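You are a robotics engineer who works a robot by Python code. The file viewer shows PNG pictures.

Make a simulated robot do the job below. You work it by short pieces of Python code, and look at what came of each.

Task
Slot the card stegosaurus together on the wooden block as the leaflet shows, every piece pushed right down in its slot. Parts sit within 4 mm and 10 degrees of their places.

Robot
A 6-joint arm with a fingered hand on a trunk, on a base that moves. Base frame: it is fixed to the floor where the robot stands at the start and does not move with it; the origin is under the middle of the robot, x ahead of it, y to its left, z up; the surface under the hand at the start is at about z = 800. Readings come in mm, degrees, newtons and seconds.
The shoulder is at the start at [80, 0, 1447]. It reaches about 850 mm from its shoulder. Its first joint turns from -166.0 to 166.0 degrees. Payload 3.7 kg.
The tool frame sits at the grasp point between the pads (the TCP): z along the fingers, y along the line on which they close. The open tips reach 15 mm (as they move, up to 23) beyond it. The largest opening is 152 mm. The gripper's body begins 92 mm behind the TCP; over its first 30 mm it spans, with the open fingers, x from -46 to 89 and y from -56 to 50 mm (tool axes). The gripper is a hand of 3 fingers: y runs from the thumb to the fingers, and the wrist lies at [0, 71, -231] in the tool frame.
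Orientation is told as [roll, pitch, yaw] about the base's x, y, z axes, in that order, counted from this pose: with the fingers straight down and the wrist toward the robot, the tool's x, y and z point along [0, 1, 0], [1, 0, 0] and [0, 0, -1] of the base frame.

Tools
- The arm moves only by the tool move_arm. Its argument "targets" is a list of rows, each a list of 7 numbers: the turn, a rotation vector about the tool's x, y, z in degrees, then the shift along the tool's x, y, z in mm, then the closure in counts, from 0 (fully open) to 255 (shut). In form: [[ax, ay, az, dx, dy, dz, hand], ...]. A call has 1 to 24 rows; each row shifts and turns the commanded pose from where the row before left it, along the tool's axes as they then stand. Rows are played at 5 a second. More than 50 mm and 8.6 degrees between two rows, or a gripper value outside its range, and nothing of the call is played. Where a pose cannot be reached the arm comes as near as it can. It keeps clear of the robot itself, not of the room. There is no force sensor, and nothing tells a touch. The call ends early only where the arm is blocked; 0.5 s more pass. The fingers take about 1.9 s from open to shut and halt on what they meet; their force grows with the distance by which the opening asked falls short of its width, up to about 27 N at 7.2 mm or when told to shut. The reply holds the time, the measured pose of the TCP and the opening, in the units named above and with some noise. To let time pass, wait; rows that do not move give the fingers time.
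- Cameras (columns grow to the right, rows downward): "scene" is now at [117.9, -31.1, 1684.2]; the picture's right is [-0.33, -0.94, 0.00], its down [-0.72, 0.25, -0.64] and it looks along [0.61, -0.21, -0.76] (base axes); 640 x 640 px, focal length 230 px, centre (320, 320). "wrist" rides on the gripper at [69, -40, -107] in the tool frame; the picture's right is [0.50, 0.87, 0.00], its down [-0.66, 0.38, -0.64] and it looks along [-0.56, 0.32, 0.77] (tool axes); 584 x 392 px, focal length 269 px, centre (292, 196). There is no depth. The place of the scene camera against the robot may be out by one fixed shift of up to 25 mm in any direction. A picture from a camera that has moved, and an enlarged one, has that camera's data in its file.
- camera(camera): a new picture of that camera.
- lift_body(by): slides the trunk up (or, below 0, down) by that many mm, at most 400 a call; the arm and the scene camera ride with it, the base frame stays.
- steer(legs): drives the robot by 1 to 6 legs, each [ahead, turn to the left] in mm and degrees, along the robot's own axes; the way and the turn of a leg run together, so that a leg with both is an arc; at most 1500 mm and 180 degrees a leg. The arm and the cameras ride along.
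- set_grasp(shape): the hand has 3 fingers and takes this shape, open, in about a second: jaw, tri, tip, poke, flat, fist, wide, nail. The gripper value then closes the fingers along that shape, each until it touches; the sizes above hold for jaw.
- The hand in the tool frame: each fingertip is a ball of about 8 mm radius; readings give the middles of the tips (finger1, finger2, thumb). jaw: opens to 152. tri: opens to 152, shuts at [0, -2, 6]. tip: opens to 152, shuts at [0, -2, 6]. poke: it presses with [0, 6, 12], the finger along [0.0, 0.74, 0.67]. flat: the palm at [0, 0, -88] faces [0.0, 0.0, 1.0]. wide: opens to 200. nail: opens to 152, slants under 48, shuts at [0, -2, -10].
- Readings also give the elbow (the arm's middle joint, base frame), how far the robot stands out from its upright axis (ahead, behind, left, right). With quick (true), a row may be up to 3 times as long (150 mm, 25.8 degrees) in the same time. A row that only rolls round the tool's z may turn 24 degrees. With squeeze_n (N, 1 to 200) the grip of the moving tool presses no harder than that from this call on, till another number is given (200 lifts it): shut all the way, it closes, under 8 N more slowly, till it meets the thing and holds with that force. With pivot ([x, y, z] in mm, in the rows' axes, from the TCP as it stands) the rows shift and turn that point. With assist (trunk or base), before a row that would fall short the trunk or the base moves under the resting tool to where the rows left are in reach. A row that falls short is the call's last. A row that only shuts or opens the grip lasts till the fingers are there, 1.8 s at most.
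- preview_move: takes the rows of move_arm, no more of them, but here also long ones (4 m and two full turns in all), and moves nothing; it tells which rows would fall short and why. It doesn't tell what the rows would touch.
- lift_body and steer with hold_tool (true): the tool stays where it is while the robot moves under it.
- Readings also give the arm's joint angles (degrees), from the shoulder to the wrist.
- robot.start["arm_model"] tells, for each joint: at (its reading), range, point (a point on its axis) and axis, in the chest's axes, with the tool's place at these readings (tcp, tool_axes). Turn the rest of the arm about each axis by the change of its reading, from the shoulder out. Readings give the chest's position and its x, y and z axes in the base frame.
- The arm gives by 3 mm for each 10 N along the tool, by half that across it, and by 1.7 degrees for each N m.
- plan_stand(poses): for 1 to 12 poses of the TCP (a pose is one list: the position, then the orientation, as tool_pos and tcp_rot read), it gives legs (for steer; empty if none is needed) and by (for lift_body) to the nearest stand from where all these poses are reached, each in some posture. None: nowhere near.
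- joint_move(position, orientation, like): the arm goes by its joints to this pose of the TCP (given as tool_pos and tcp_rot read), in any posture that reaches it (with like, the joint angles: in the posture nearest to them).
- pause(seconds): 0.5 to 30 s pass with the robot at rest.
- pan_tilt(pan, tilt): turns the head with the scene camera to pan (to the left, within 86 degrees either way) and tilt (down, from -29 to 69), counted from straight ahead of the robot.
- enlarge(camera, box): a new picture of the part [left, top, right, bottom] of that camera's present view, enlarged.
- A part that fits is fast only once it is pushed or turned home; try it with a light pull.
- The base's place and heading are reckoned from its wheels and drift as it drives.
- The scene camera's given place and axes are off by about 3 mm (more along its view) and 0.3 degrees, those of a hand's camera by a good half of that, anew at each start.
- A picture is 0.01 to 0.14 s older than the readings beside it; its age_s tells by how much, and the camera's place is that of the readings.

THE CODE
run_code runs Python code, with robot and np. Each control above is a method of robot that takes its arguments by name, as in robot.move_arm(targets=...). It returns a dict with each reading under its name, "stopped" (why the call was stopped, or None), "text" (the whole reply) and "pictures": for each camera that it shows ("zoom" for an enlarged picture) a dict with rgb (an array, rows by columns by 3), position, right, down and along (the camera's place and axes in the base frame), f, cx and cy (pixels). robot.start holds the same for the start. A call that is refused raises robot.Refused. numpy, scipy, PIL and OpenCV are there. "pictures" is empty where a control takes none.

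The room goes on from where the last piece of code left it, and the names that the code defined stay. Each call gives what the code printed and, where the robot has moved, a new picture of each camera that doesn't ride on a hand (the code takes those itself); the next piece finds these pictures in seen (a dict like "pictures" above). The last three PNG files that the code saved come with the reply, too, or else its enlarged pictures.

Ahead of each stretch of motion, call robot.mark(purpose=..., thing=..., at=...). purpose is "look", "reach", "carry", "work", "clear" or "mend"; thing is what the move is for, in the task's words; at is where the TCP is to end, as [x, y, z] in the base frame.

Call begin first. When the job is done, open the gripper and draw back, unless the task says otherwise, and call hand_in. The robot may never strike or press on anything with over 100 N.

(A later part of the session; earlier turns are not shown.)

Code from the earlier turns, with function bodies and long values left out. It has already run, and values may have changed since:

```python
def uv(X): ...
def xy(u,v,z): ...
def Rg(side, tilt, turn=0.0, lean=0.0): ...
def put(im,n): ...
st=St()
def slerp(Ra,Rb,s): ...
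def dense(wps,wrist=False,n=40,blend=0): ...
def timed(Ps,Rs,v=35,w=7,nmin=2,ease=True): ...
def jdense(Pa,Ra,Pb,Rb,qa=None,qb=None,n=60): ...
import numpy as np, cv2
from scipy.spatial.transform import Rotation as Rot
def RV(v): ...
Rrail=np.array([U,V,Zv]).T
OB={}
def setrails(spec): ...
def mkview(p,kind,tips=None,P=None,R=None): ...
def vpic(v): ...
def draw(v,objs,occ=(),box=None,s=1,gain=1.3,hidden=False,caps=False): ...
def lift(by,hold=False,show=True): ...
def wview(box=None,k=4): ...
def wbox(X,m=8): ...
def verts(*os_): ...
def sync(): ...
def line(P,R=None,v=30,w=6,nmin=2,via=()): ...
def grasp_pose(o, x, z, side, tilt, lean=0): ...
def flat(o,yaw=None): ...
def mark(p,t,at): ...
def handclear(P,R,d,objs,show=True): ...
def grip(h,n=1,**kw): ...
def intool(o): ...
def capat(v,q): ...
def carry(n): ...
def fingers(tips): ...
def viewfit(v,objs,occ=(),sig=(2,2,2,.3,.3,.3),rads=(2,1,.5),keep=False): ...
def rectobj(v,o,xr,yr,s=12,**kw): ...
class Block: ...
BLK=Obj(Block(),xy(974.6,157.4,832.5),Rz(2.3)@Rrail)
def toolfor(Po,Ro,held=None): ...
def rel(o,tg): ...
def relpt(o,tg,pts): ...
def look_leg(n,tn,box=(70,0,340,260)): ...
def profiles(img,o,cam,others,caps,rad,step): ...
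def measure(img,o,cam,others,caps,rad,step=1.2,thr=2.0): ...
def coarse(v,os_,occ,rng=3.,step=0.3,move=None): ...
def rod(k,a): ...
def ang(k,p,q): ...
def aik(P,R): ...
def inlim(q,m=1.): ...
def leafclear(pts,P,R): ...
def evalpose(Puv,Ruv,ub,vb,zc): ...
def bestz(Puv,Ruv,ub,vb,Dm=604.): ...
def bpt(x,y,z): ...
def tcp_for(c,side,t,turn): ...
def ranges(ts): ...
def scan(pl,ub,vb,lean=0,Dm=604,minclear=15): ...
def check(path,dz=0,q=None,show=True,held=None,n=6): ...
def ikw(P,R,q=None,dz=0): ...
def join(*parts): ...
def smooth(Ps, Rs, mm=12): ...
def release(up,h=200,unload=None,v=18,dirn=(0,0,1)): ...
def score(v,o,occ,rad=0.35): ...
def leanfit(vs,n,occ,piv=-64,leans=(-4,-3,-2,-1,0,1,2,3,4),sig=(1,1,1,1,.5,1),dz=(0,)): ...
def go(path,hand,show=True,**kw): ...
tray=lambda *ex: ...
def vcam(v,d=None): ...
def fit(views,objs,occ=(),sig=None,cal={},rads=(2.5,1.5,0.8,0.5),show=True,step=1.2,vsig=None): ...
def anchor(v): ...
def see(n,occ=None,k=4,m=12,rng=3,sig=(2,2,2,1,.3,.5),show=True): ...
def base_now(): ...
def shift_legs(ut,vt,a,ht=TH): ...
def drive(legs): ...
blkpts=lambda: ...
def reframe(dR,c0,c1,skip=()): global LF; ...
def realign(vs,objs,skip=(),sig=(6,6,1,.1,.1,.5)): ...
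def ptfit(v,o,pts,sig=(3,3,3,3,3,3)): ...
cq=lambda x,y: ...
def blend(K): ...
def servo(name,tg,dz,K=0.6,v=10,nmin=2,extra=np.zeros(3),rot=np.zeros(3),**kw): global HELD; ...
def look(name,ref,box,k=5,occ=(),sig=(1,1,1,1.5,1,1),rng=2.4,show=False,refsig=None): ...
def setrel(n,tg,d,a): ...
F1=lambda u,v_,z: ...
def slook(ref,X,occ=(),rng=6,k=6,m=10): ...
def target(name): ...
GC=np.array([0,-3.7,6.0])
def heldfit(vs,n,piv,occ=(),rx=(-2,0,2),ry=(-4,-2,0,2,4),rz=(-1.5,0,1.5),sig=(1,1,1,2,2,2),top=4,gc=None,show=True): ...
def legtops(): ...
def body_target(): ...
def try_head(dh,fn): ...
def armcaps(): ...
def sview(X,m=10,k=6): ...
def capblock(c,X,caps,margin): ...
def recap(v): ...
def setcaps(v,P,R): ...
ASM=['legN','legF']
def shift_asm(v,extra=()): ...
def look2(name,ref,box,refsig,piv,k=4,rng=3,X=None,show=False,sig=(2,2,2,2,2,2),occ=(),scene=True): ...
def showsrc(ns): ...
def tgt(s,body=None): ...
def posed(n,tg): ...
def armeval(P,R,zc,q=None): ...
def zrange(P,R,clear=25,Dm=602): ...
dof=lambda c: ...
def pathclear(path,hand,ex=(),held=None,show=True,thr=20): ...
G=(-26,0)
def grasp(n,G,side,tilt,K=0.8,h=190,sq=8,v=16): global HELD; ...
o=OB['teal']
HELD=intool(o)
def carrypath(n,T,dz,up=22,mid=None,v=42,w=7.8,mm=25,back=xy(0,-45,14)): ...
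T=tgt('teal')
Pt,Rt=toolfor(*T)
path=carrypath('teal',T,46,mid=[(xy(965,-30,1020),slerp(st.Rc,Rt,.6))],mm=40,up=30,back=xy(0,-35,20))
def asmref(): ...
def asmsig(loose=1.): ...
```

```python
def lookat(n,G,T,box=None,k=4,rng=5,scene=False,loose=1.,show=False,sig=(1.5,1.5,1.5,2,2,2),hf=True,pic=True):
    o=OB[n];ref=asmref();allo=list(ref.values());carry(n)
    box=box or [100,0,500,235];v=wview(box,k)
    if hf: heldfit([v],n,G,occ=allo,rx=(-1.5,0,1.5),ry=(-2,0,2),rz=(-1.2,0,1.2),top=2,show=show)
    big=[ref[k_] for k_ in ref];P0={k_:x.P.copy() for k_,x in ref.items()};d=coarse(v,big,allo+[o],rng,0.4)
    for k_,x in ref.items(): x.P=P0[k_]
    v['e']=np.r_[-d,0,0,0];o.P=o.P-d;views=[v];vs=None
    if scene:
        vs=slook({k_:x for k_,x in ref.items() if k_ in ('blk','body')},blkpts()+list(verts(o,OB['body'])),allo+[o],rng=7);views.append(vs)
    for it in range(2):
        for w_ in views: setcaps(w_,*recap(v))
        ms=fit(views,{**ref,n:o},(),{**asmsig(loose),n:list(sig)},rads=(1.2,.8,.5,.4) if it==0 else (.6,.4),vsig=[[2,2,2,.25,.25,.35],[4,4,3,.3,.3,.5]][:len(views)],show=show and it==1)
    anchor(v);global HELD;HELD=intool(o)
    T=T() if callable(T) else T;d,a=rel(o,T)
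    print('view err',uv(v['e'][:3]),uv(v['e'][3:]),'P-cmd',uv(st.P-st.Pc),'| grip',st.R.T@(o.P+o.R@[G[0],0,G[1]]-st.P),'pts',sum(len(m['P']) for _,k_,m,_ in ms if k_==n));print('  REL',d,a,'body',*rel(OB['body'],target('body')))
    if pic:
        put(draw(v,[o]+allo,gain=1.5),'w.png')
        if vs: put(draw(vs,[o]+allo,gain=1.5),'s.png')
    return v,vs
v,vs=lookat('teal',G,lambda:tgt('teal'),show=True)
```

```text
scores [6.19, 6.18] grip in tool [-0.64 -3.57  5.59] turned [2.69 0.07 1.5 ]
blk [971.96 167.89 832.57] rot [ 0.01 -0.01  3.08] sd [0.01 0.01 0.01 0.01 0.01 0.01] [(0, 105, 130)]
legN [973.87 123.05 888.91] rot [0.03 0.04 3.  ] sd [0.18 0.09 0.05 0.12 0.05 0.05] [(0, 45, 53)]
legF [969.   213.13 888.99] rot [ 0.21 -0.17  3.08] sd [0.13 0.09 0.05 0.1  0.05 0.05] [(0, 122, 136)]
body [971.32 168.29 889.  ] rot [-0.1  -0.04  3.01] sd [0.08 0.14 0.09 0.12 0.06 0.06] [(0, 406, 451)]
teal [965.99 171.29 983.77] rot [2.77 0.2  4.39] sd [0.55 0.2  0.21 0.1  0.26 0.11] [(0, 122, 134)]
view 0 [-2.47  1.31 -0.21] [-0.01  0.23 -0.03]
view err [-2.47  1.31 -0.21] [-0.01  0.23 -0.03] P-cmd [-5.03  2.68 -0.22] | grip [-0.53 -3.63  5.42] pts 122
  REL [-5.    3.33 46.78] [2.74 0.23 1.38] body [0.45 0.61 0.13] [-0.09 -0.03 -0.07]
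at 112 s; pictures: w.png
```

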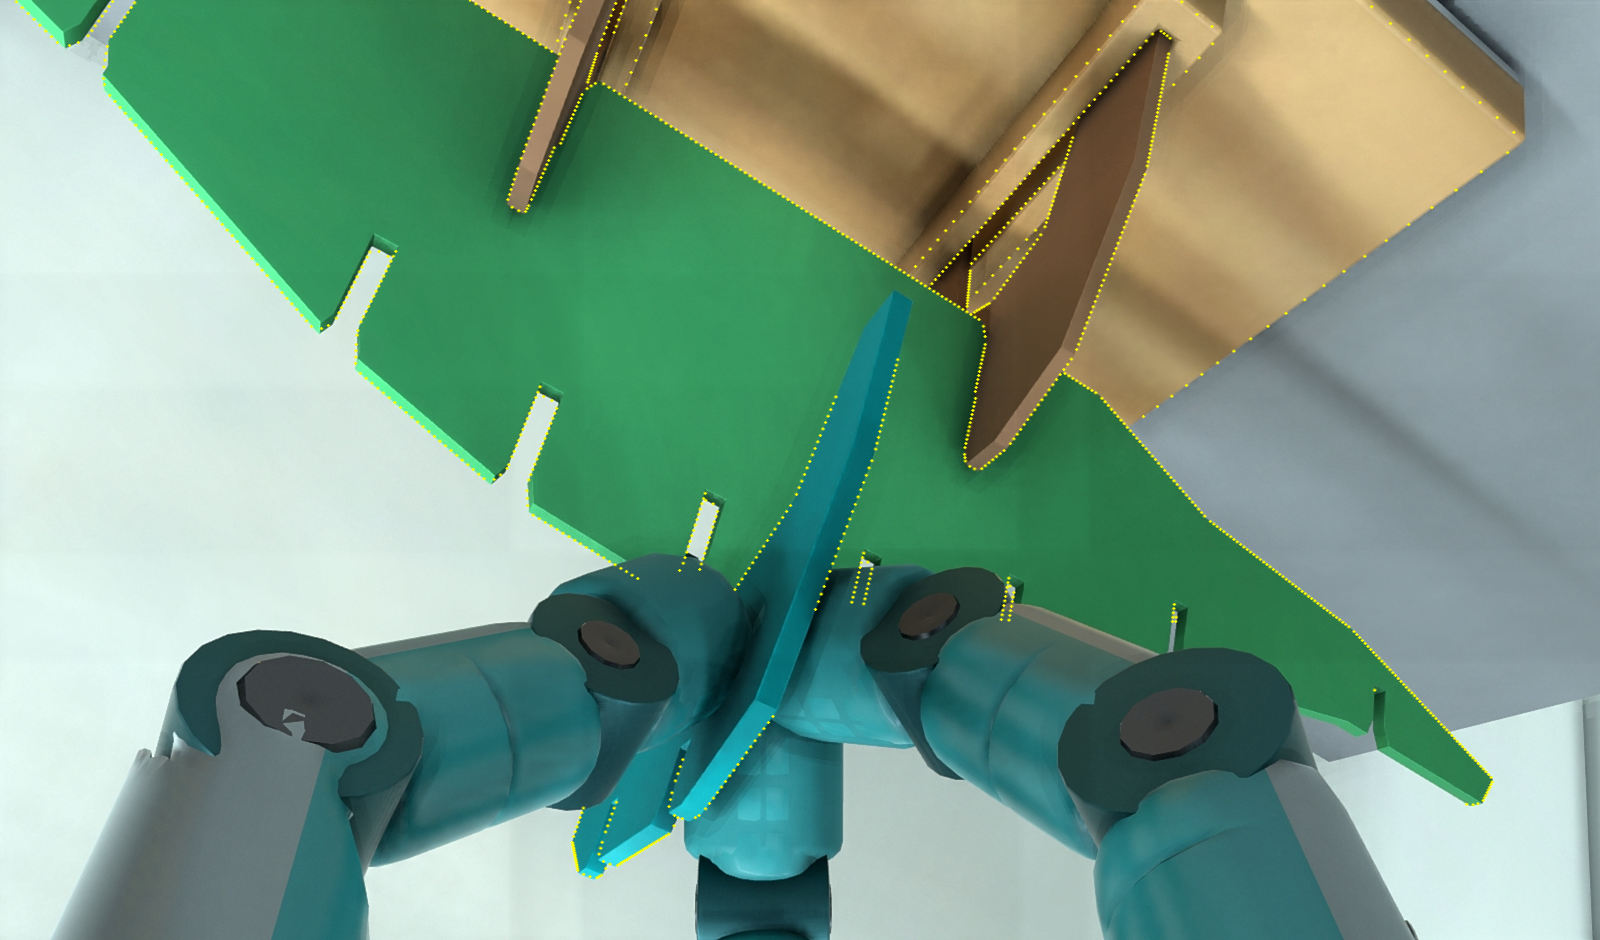

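```python
def lower(n,T,dz,K=0.8,v=9,early=0.55,**kw):
    """line up in the first part of the way down, then go straight"""
    global HELD
    HELD=intool(OB[n]);blend(K);Pt,Rt=toolfor(*T);z0=(st.Pc-Pt)[2]
    path=line(Pt+T[1][:,2]*dz,Rt,v=v,w=2.5,via=[(Pt+T[1][:,2]*(z0+(dz-z0)*early),Rt)] if early<1 else [])
    rep,_=check(path,show=False);assert rep[:,5].min()>10 and rep[:,4].max()==0 and rep[:,3].max()<607
    r=go(path,st.hand,**kw);assert r is not None;carry(n);return r
lower('teal',tgt('teal'),25,K=0.85,early=0.4)
v,vs=lookat('teal',G,lambda:tgt('teal'))
```

```text
rows 5 maxD 590.3 viol 0.0 leaf 48 wall 137 elbowz 1082 jump 4
t 113.0 P [944.89 170.16 964.41] P-cmd [ 3.05 -0.32 -1.84] rot-cmd [ 0.18  0.15 -0.06] w 2.8 tips [[5.7, 3.6, 5.1], [-7.4, 4.8, 5.9], [0.3, -11.2, 6.1]] q [-25.4, 54.0, 0.0, 39.7, -49.5, -87.5, -54.6] chest [ 241.77  -13.44 1352.  ]
view err [-2.24  0.08  0.17] [-0.12  0.09  0.03] P-cmd [ 0.69 -0.3  -1.93] | grip [-0.43 -3.56  5.72] pts 124
  REL [ 0.75 -0.24 23.  ] [ 0.89 -0.49  0.41] body [0.56 0.68 0.08] [-0.07 -0.01 -0.1 ]
at 113 s; pictures: scene, w.png
```

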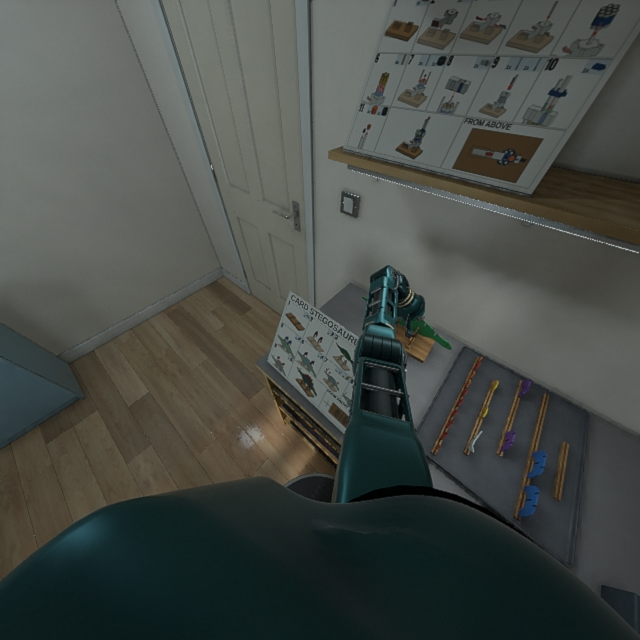

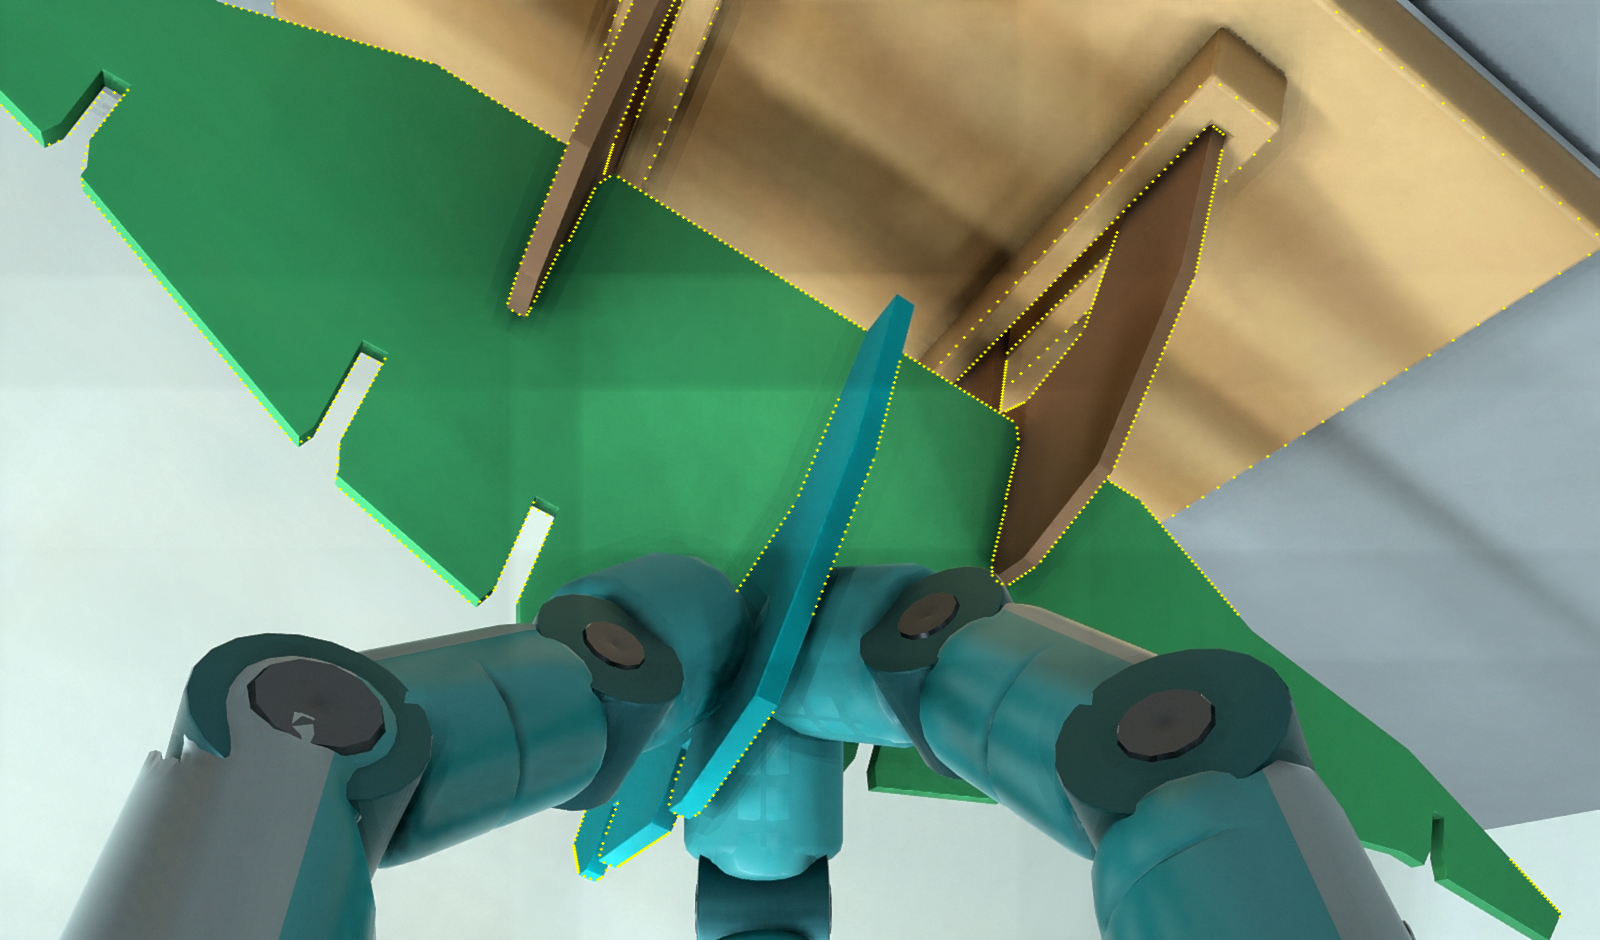

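```python
mark('work','teal rib: push down in its slot',toolfor(*tgt('teal'))[0])
lower('teal',tgt('teal'),-1.5,K=0.6,v=6,early=0.15)
v,vs=lookat('teal',G,lambda:tgt('teal'))
```

```text
rows 7 maxD 603.3 viol 0.0 leaf 50 wall 136 elbowz 1097 jump 3
t 114.9 P [946.06 169.61 942.37] P-cmd [ 4.2  -1.06  2.36] rot-cmd [ 0.08 -0.37  0.1 ] w 4.0 tips [[5.7, 3.6, 5.1], [-7.4, 4.8, 5.9], [0.3, -11.2, 6.1]] q [-25.7, 58.6, 0.0, 23.7, -51.0, -81.2, -45.9] chest [ 242.75  -13.74 1354.6 ]
view err [-2.28  1.56 -1.67] [ 0.    0.04 -0.03] P-cmd [1.91 0.44 0.62] | grip [-0.67 -3.43  5.55] pts 105
  REL [ 1.55  0.43 -0.48] [-0.13 -0.26 -0.1 ] body [0.59 0.04 0.13] [-0.19 -0.02 -0.1 ]
at 115 s; pictures: scene, w.png
```

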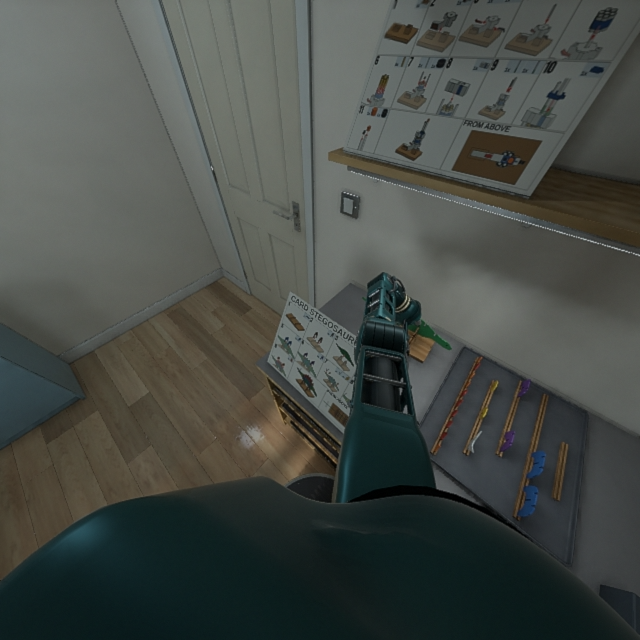

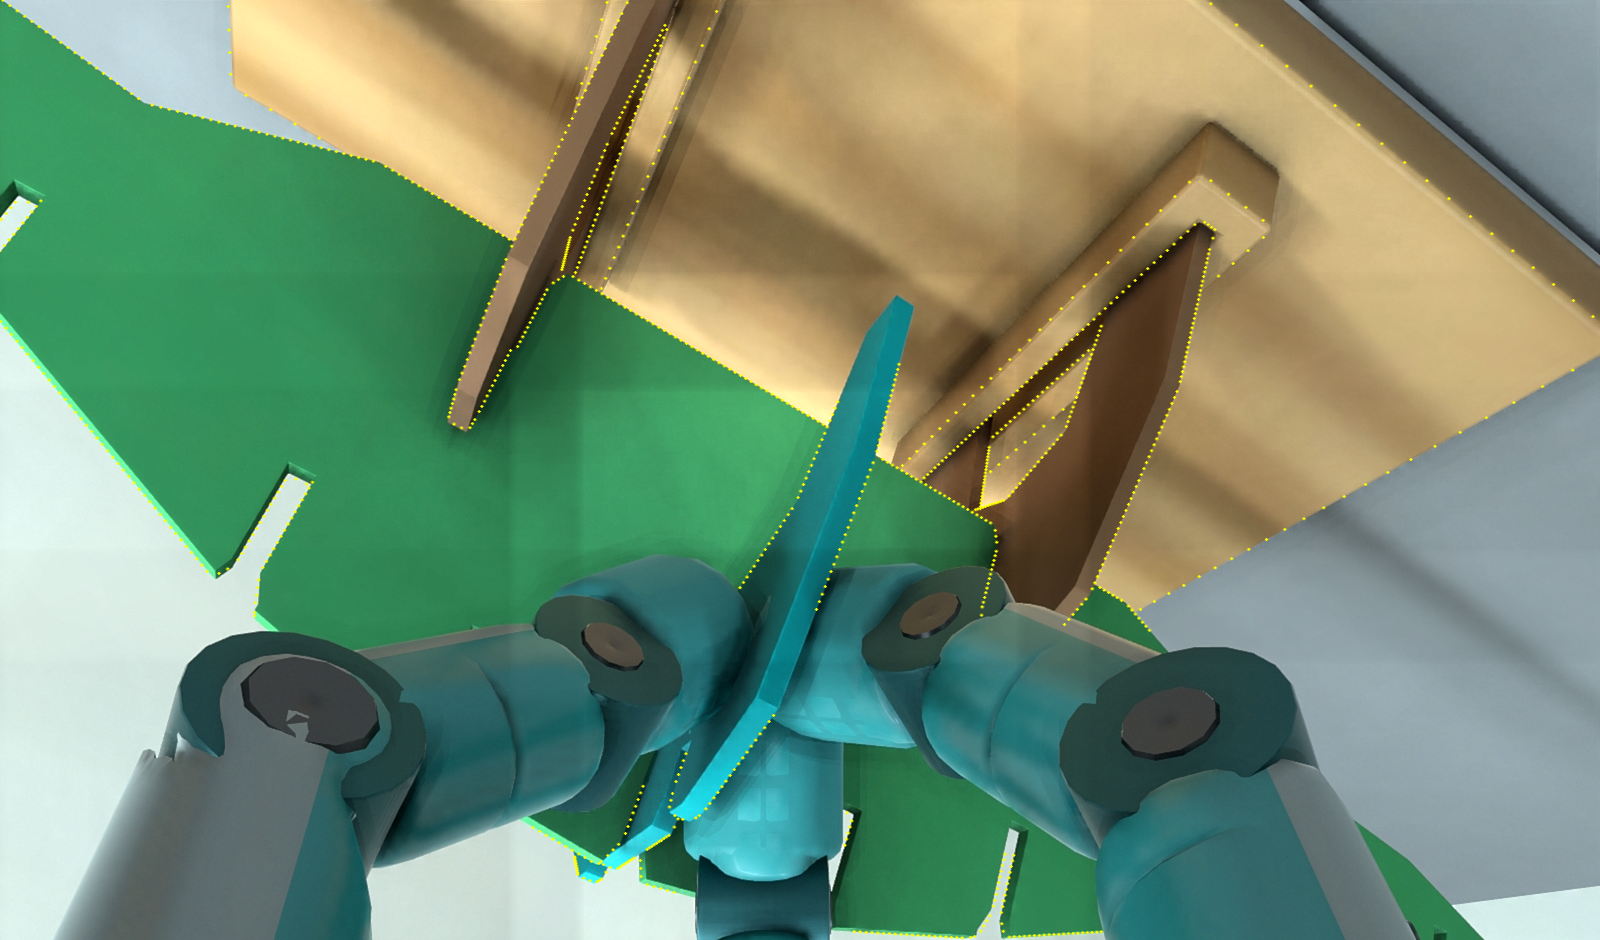

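```python
def seat(n,T):
    o=OB[n];o.P,o.R=T[0].copy(),T[1].copy()
    if n not in ASM: ASM.append(n)
seat('teal',tgt('teal'))
def leavepath(Ph,Rh,mids,out=45,hopen=222,hnext=190,v=42,w=7.8,mm=35,dirn=None,pre=xy(-13,25,68),clear=24,jd=False):
    d=-st.Rc[:,2] if dirn is None else dirn;d=np.array(d)/np.linalg.norm(d);P1=st.Pc+d*out
    wps=[(P1,st.Rc)]+list(mids)+[(Ph+pre,Rh)]
    parts=[dense([(st.Pc,st.Rc),(P1,st.Rc)])]+([jdense(*a,*b) for a,b in zip(wps[:-1],wps[1:])] if jd else [dense(wps,wrist=True)])+[dense([(Ph+pre,Rh),(Ph,Rh)])]
    path=timed(*smooth(*join(*parts),mm=mm),v=v,w=w)
    hs=[hopen if np.linalg.norm(P-st.Pc)<clear+12 else hnext for P,R in path]
    return [(st.Pc,st.Rc)]+path,[hopen]+hs
n='blueF';G=(-25,0);SIDE,TILT=1,30
Pg,Rg_=grasp_pose(flat(OB[n]),*G,SIDE,TILT);Ph=Pg+xy(-12,0,42)
path,hs=leavepath(Ph,Rg_,[(xy(950,-20,1030),slerp(st.Rc,Rg_,.4))],dirn=xy(-.3,0,1))
check(path);pathclear(path,hs);print([uv(p[0]).round().tolist() for p in path[:5]],hs)
print(handclear(Pg,Rg_,dof(190),OB))
T=tgt('blueH');R2=T[1]@Rrail.T@Rg(SIDE,TILT);P2=T[0]+T[1]@[G[0],0,G[1]]-R2@GC
print(zrange(P2,R2),handclear(P2,R2,10,OB),handclear(P2,R2,dof(222),OB))
```

```text
u v z  D viol leaf wall elbowz | joints
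   [942, 171, 940, 604, 0, 51, 136, 1116, -26, 57, 26, -51, -82, -47]
   [934, 126, 994, 561, 0, 42, 144, 1067, -22, 48, 59, -50, -94, -67]
   [947, 11, 1022, 533, 0, 37, 128, 1055, -10, 45, 71, -46, -92, -81]
   [898, -94, 1012, 481, 0, 68, 158, 1014, 2, 35, 89, -40, -92, -94]
   [831, -191, 990, 440, 0, 137, 216, 982, 16, 25, 102, -31, -87, -105]
   [765, -288, 964, 431, 0, 190, 280, 967, 33, 20, 104, -20, -80, -116]
   [768, -326, 896, 485, 0, 201, 309, 963, 37, 20, 88, -19, -64, -114]
   [768, -326, 896, 485, 0, 201, 309, 963, 37, 20, 88, -19, -64, -114]
  rows 19 maxD 603.5 viol 0.0 leaf 36 wall 126 elbowz 963 jump 13
  hand {'body': (2.1, 0, 37), 'teal': (2.9, 0, 30)} | piece 
[[942.0, 171.0, 940.0], [938.0, 171.0, 953.0], [932.0, 162.0, 977.0], [934.0, 126.0, 994.0], [938.0, 88.0, 1003.0]] [222, 222, 190, 190, 190, 190, 190, 190, 190, 190, 190, 190, 190, 190, 190, 190, 190, 190, 190]
{'blueF': (7.9, 30), 'blueN': (11.3, 9)}
(1350, 1385, 55, [-49.0, -77.0, -49.0]) {'teal': (4.2, 39), 'body': (5.0, 39)} {'body': (0.5, 38), 'teal': (1.9, 38)}
at 115 s; pictures: none, as the robot has not moved
```

```python
G=(-26,0);Pg,Rg_=grasp_pose(flat(OB[n]),*G,SIDE,TILT);Ph=Pg+xy(-12,0,42)
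path,hs=leavepath(Ph,Rg_,[(xy(950,-20,1030),slerp(st.Rc,Rg_,.4))],dirn=xy(-.3,0,1))
mark('clear','teal rib',path[2][0]);r=go(path[:1],hs[:1])
mark('reach','blue rib',Pg);r=go(path[1:],hs[1:])
v=see(n,rng=5)
put(draw(v,[OB[n]],tray(),gain=1.5),'w.png')
def sceneasm(extra=(),k=6):
    ref=asmref();vs=slook({'blk':BLK,'body':OB['body']},blkpts()+list(verts(OB['body'])+[0,0,25])+list(verts(OB['body'])),list(ref.values()),rng=7)
    return vs
vs=sceneasm();put(np.hstack([draw(vs,[],gain=1.6),draw(vs,list(asmref().values()),gain=1.6)]),'s.png')
```

```text
t 116.2 P [946.14 169.59 941.94] P-cmd [ 4.29 -1.09  1.93] rot-cmd [ 0.08 -0.35  0.13] w 20.5 tips [[16.1, 9.1, 6.4], [-16.2, 9.2, 6.0], [-0.1, -18.2, 5.9]] q [-25.7, 58.7, 0.0, 23.5, -51.0, -81.1, -45.8] chest [ 242.95  -13.7  1354.5 ]
t 120.2 P [ 768.39 -325.68  894.52] P-cmd [ 1.06 -0.11 -1.46] rot-cmd [ 0.19 -0.28 -0.07] w 39.0 tips [[22.1, 13.9, 6.0], [-23.8, 13.8, 6.0], [-0.3, -26.3, 5.8]] q [37.6, 20.4, 0.0, 87.7, -18.7, -63.2, -113.7] chest [ 242.81  -14.03 1354.5 ]
blueF [ 809.79 -328.6   847.64] rot [ 0.06 -0.09  0.02] sd [0.58 0.14 0.39 0.09 0.22 0.08] [(0, 157, 173)]
scene shift at objects [-1.37  3.66  0.58]
at 120 s; pictures: scene, w.png, s.png
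```

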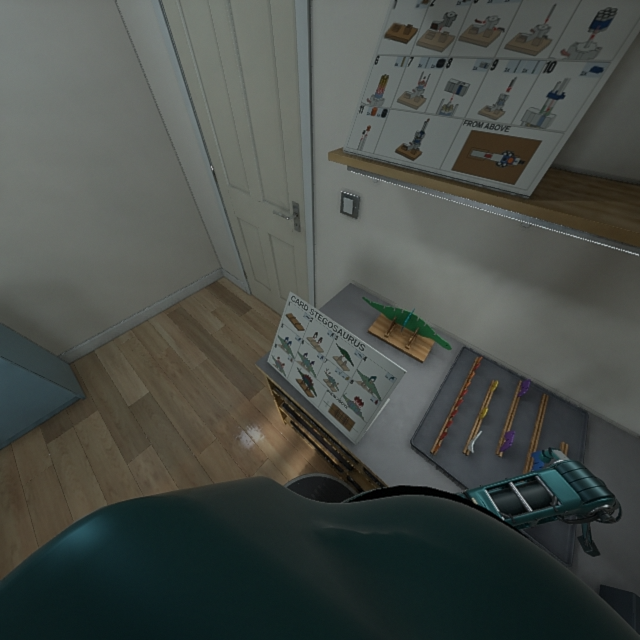

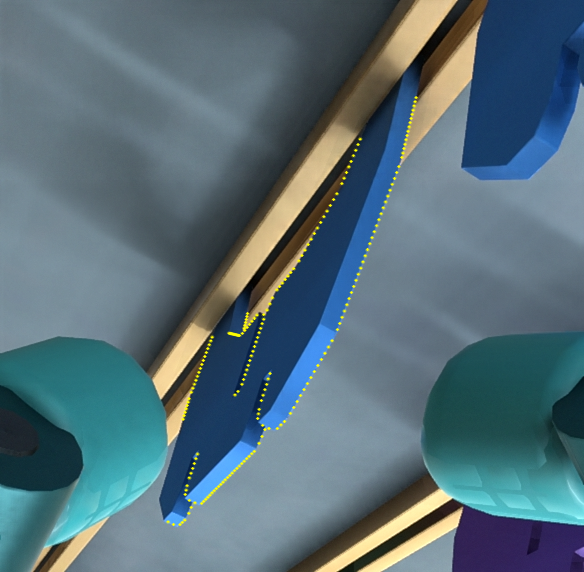

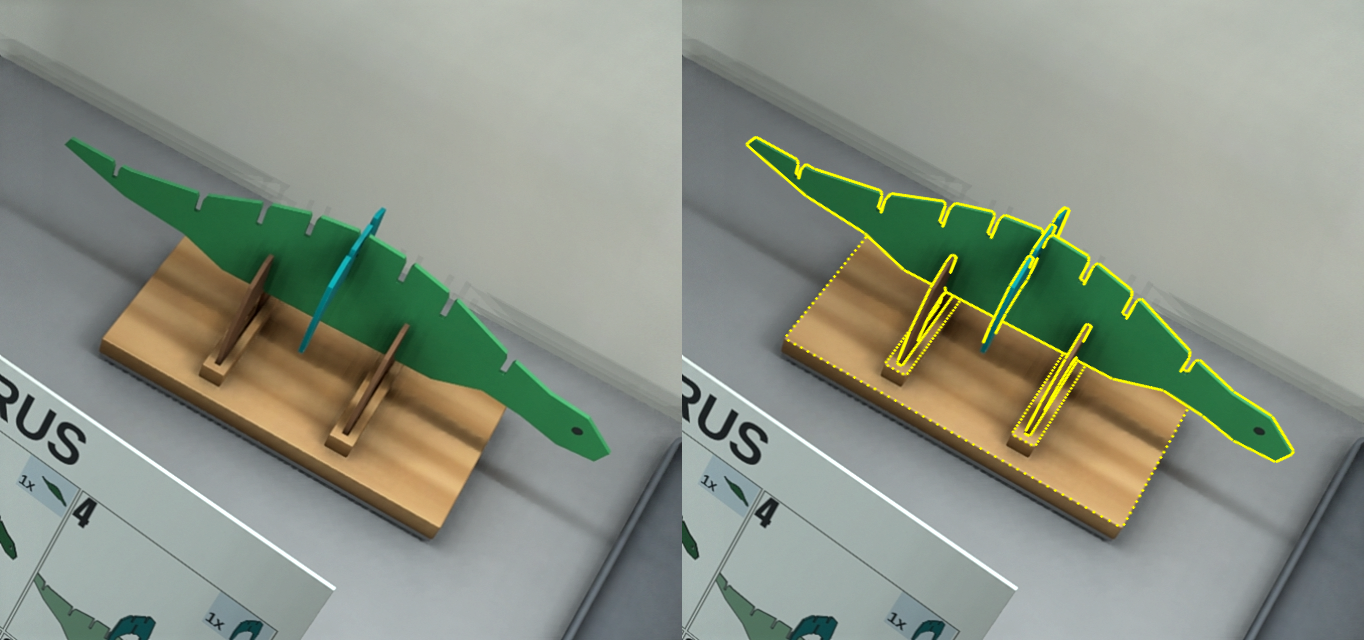

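```python
def grasp(n,G,side,tilt,K=0.6,h=190,sq=8,v=16,lean=0,minc=1.5):
    global HELD
    off=K*(st.P-st.Pc);Pg,R=grasp_pose(flat(OB[n]),*G,side,tilt,lean)
    path=line(Pg-off,R,v=v);rep,_=check(path,show=False);assert rep[:,4].max()==0 and rep[:,3].max()<606
    b,_=pathclear([(P+off,R_) for P,R_ in path],h);assert all(c[0]>minc for c in b.values())
    r=go(path,h,show=False);assert r is not None
    print('landed',uv(st.P-Pg));grip(255,squeeze_n=sq);HELD=intool(OB[n])
    o=OB[n];v=wview(wbox(verts(o),12),4)
    heldfit([v],n,G,occ=tray(n),rx=(-1.5,0,1.5),ry=(-2,0,2),rz=(-1.5,0,1.5),top=3,gc=GC);HELD=intool(o)
    print(uv(o.P),np.degrees(Rot.from_matrix(Rrail.T@o.R).as_rotvec()))
    put(draw(v,[o],tray(),gain=1.5),'w.png');return v
v=grasp(n,G,SIDE,TILT)
o=OB[n];T=tgt('blueH');Pt,Rt=toolfor(*T)
path=carrypath(n,T,46,mid=[(xy(960,-30,1020),slerp(st.Rc,Rt,.6))],mm=40,up=30,back=xy(0,-35,16))
check(path,held=(HELD[0],HELD[1],o.shape));pathclear(path,255,held=n);print([uv(p[0]).round().tolist() for p in path[:4]])
```

```text
rows 5 maxD 516.0 viol 0.0 leaf 199 wall 297 elbowz 963 jump 4
  hand {'blueF': (7.9, 3, 30), 'blueN': (11.6, 2, 9)} | piece 
landed [1.   0.01 1.72]
t 123.3 P [ 781.82 -325.01  854.26] P-cmd [ 1.67 -0.17  0.55] rot-cmd [ 0.12 -0.27  0.  ] w 7.9 tips [[9.9, 5.5, 5.2], [-10.4, 6.1, 6.2], [-0.2, -12.0, 5.9]] q [36.5, 21.5, 0.0, 76.9, -21.7, -54.5, -108.5] chest [ 243.01  -13.99 1354.5 ]
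scores [7.37, 7.37, 7.37] grip in tool [ 0.16 -2.47  6.36] turned [-0.46  0.06  0.02]
[ 810.89 -327.45  848.7 ] [-0.41 -0.03  0.05]
   u v z  D viol leaf wall elbowz | joints
   [780, -325, 867, 508, 0, 199, 262, 964, 36, 21, 81, -21, -58, -110]
   [799, -294, 920, 479, 0, 186, 243, 970, 31, 22, 90, -23, -69, -110]
   [840, -227, 946, 475, 0, 154, 202, 979, 21, 25, 91, -29, -77, -103]
   [881, -160, 971, 484, 0, 106, 161, 996, 11, 30, 88, -34, -83, -97]
   [922, -93, 996, 507, 0, 66, 120, 1023, 3, 37, 81, -38, -87, -91]
   [955, -22, 1016, 535, 0, 44, 87, 1055, -5, 45, 70, -42, -89, -84]
   [949, 60, 1007, 545, 0, 36, 92, 1059, -14, 46, 66, -45, -91, -76]
   [944, 127, 990, 565, 0, 42, 98, 1070, -21, 48, 57, -47, -91, -67]
   [944, 139, 985, 571, 0, 44, 98, 1075, -22, 49, 54, -47, -91, -64]
  rows 16 maxD 570.9 viol 0.0 leaf 36 wall 87 elbowz 964 jump 6
  hand {'blueN': (15.3, 0, 13)} | piece {'body': (5.3, 15)}
[[780.0, -325.0, 867.0], [783.0, -320.0, 895.0], [799.0, -294.0, 920.0], [820.0, -260.0, 933.0]]
at 123 s; pictures: scene, w.png
```

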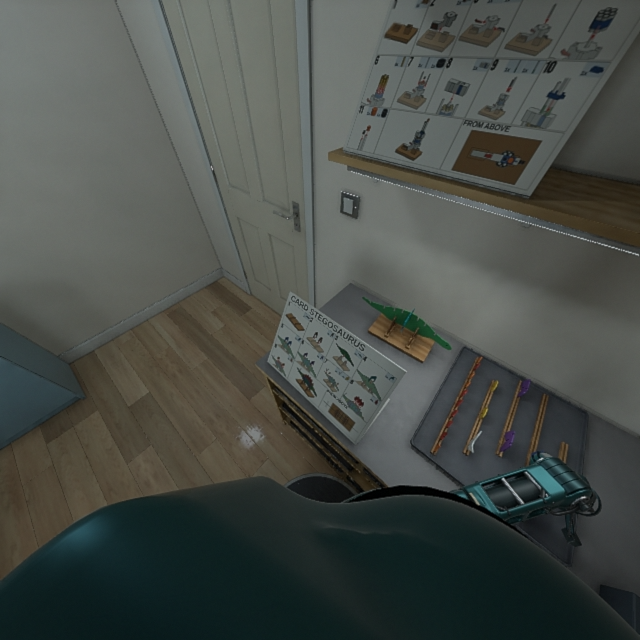

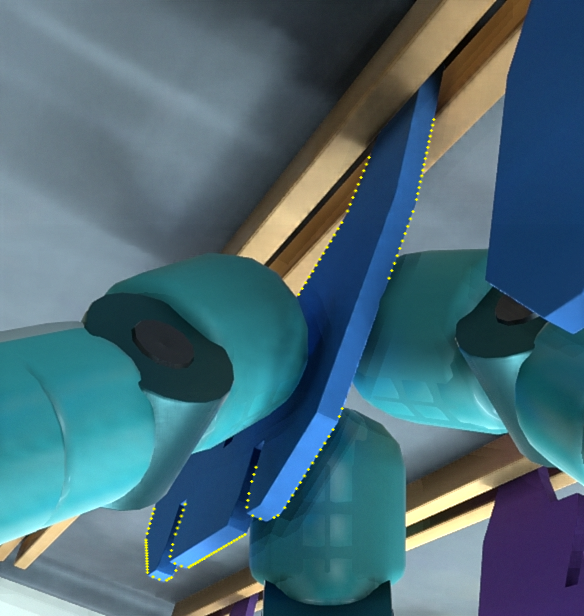

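```python
r=robot.camera(camera='wrist');print({k:r[k] for k in r if k not in ('pictures','text')})
```

```text
{'stopped': None, 'taken': ''}
at 123 s; pictures: none, as the robot has not moved
```

```python
v=wview(wbox(verts(o),12),4);put(draw(v,[o],tray(),gain=1.5),'w.png')
```

```text
at 123 s; pictures: w.png
```

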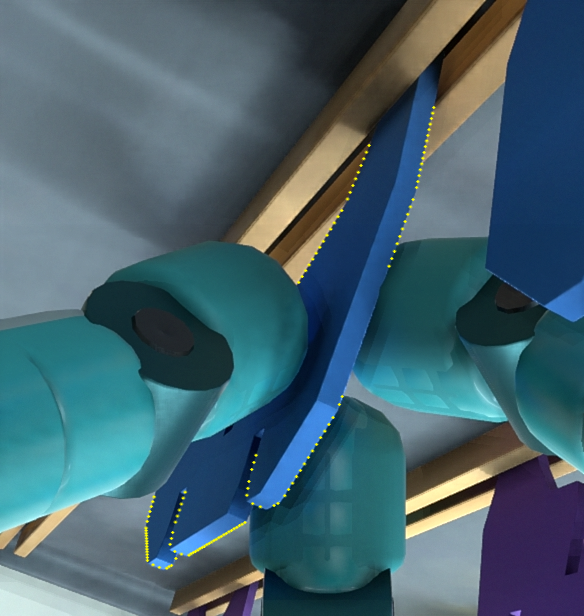

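```python
mark('carry','blue rib',Pt)
r=go(path,255);carry(n)
v,vs=lookat(n,G,lambda:tgt('blueH'));print('teal',rel(OB['teal'],tgt('teal')))
```

```text
t 127.0 P [944.58 138.53 986.  ] P-cmd [ 0.47 -0.85  1.32] rot-cmd [ 0.14  0.17 -0.31] w 6.4 tips [[7.2, 3.3, 5.5], [-6.2, 3.5, 3.8], [0.5, -11.3, 6.2]] q [-21.7, 49.8, 0.0, 53.4, -46.8, -90.6, -64.5] chest [ 243.14  -13.66 1354.5 ]
view err [-1.78  0.95 -0.41] [-0.09 -0.02  0.04] P-cmd [-1.33  0.1   0.88] | grip [ 0.9  -3.61  4.76] pts 97
  REL [-2.4  -0.53 47.87] [ 4.16 -0.05  0.63] body [0.3  0.21 0.14] [-0.18  0.02 -0.25]
teal (array([ 0.17,  0.41, -0.06]), array([0.3 , 0.11, 0.66]))
at 127 s; pictures: scene, w.png
```

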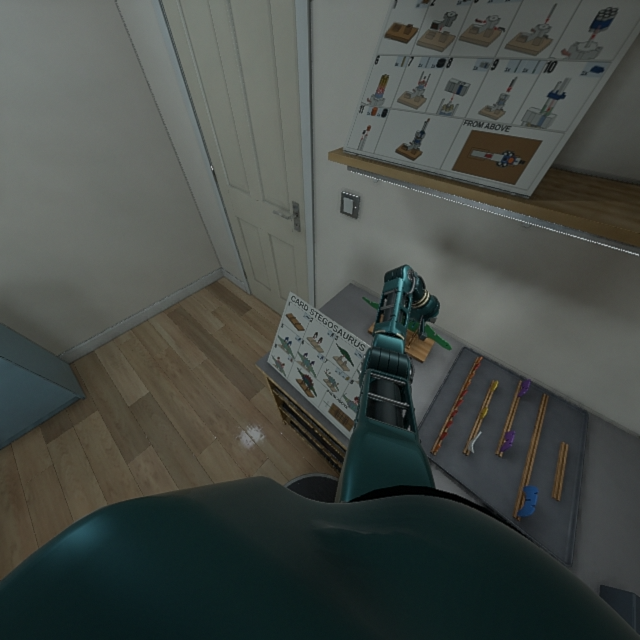

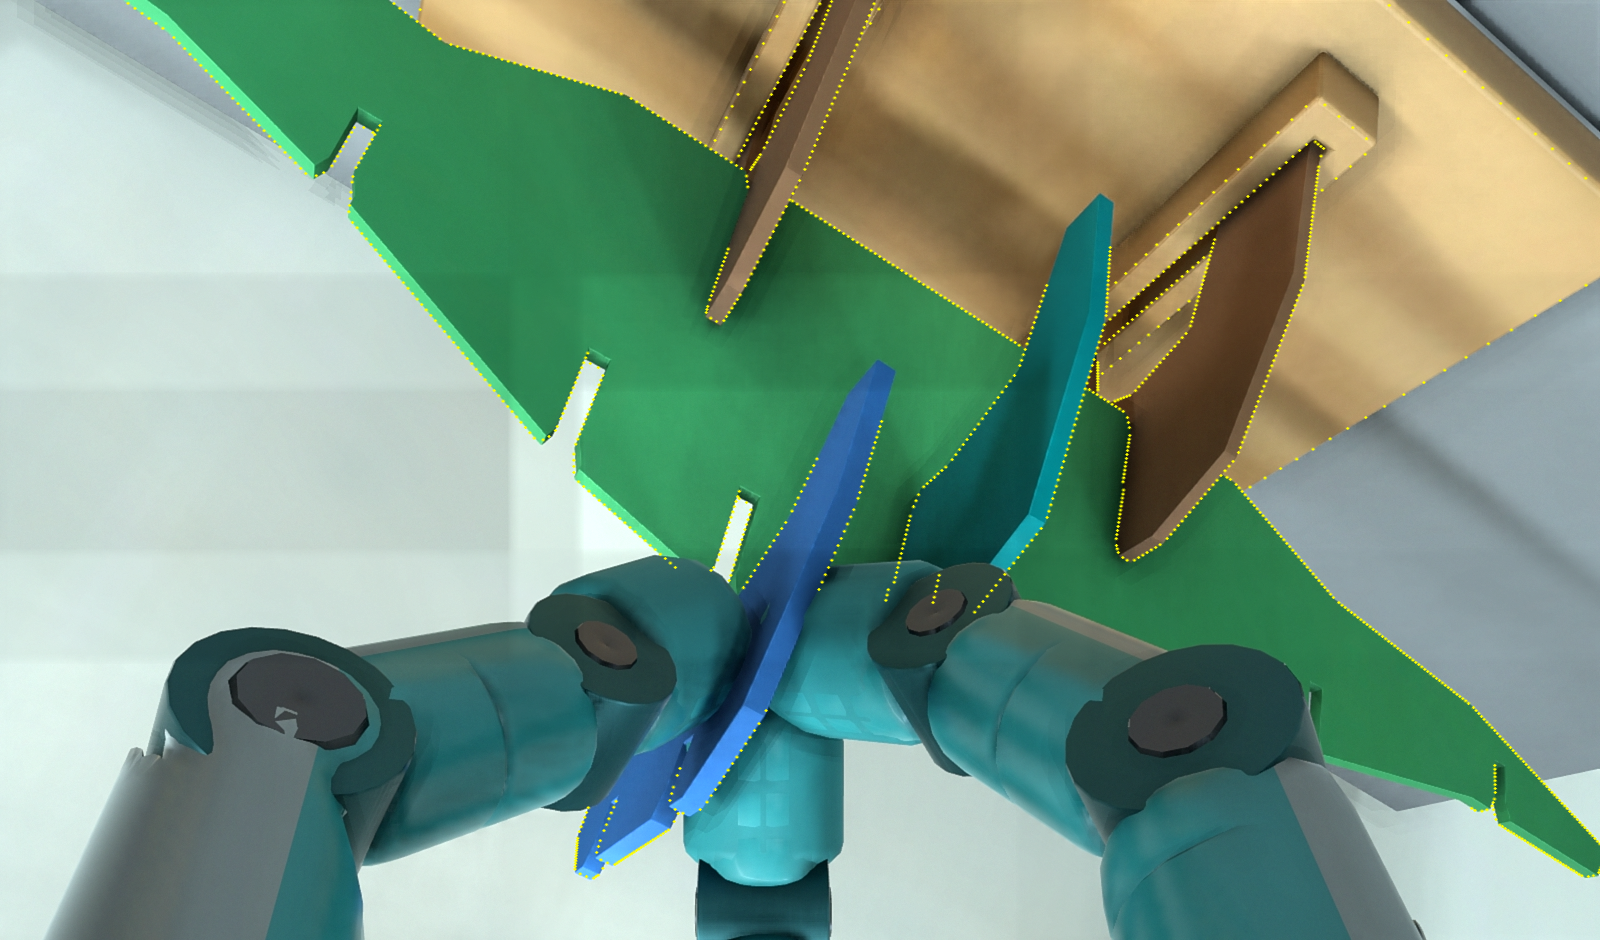

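```python
T=tgt('blueH')
for rx in (0,1,2):
    P2,R2=toolfor(T[0],T[1]@RV([rx,0,0]));e=armeval(P2,R2,st.chest[2]);oo={k:x for k,x in OB.items() if k!=n}
    print(rx,e and e[:4],handclear(P2,R2,9,oo),handclear(P2,R2,dof(224),oo))
```

```text
0 (np.float64(596.8650051431009), np.float64(31.771051283427212), np.float64(35.940984928161754), np.float64(1092.0370973310603)) {'teal': (2.9, 41), 'body': (4.8, 41)} {'body': (-0.0, 39), 'teal': (0.4, 39)}
1 (np.float64(595.1021744819966), np.float64(31.60474336965278), np.float64(34.48214804371733), np.float64(1088.5803694934061)) {'teal': (3.4, 41), 'body': (4.8, 41)} {'body': (0.0, 39), 'teal': (0.9, 39)}
2 (np.float64(593.3726010690136), np.float64(31.469757987334404), np.float64(33.30536554511971), np.float64(1085.4767647184863)) {'teal': (3.9, 41), 'body': (4.9, 41)} {'body': (0.1, 38), 'teal': (1.4, 39)}
at 127 s; pictures: none, as the robot has not moved
```

```python
def aim(T,d=(0,0,0),a=(0,0,0)): return T[0]+T[1]@np.array(d,float),T[1]@RV(a)
lower(n,aim(tgt('blueH'),(0.3,0,0),(0.6,0,0)),25,K=0.6,early=0.4)
v,vs=lookat(n,G,lambda:tgt('blueH'))
```

```text
rows 5 maxD 587.1 viol 0.0 leaf 42 wall 133 elbowz 1077 jump 4
t 128.5 P [948.96 140.56 962.76] P-cmd [3.39 0.11 0.26] rot-cmd [-0.   -0.13  0.07] w 6.4 tips [[7.2, 3.3, 5.5], [-5.7, 2.5, 3.9], [0.5, -11.3, 6.2]] q [-23.0, 52.7, 0.0, 41.1, -50.6, -86.4, -57.5] chest [ 243.02  -13.58 1354.5 ]
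view err [-2.17  0.98 -0.33] [ 0.03  0.13 -0.05] P-cmd [ 1.12  1.01 -0.3 ] | grip [ 0.93 -3.62  4.95] pts 96
  REL [ 1.41  0.61 24.75] [ 0.61 -0.59 -0.36] body [0.3  0.18 0.17] [-0.15 -0.02 -0.15]
at 128 s; pictures: scene, w.png
```

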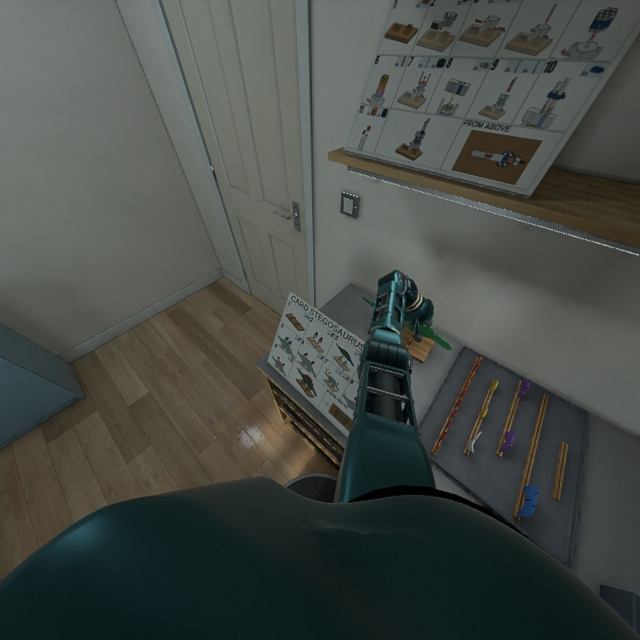

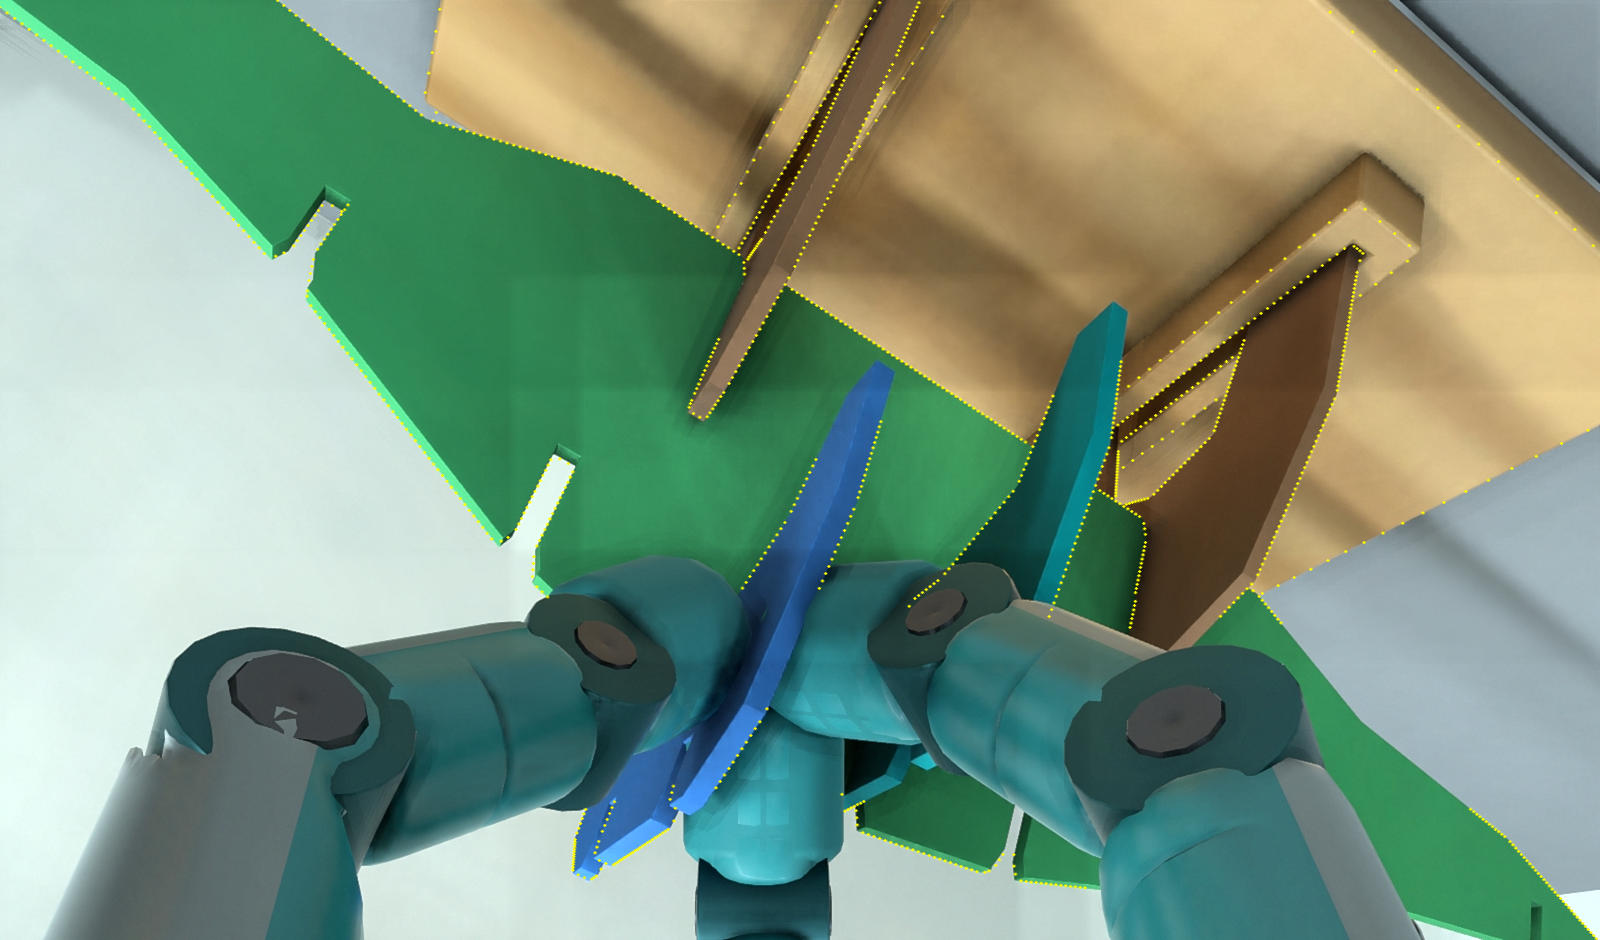

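```python
mark('work','blue rib: push down in its slot',toolfor(*tgt('blueH'))[0])
lower(n,aim(tgt('blueH'),(0.0,0,0),(0.5,0,0)),-1.8,K=0.7,v=6,early=0.15)
v,vs=lookat(n,G,lambda:tgt('blueH'))
```

```text
rows 7 maxD 597.2 viol 0.0 leaf 37 wall 132 elbowz 1087 jump 2
t 130.4 P [947.95 139.39 936.68] P-cmd [ 2.55 -1.26  0.76] rot-cmd [-0.05 -0.37  0.16] w 5.9 tips [[7.5, 4.4, 5.7], [-5.7, 2.5, 3.9], [0.5, -11.3, 6.2]] q [-22.9, 53.6, 0.0, 33.6, -51.2, -82.0, -53.0] chest [ 242.85  -13.72 1354.5 ]
view err [-1.32  2.11 -1.42] [-0.33  0.   -0.06] P-cmd [ 1.27  0.4  -0.91] | grip [ 0.83 -3.51  5.19] pts 83
  REL [ 2.76  0.19 -1.45] [-0.21 -1.19 -0.04] body [0.5  0.08 0.07] [-1.95 -0.03 -0.21]
at 130 s; pictures: scene, w.png
```

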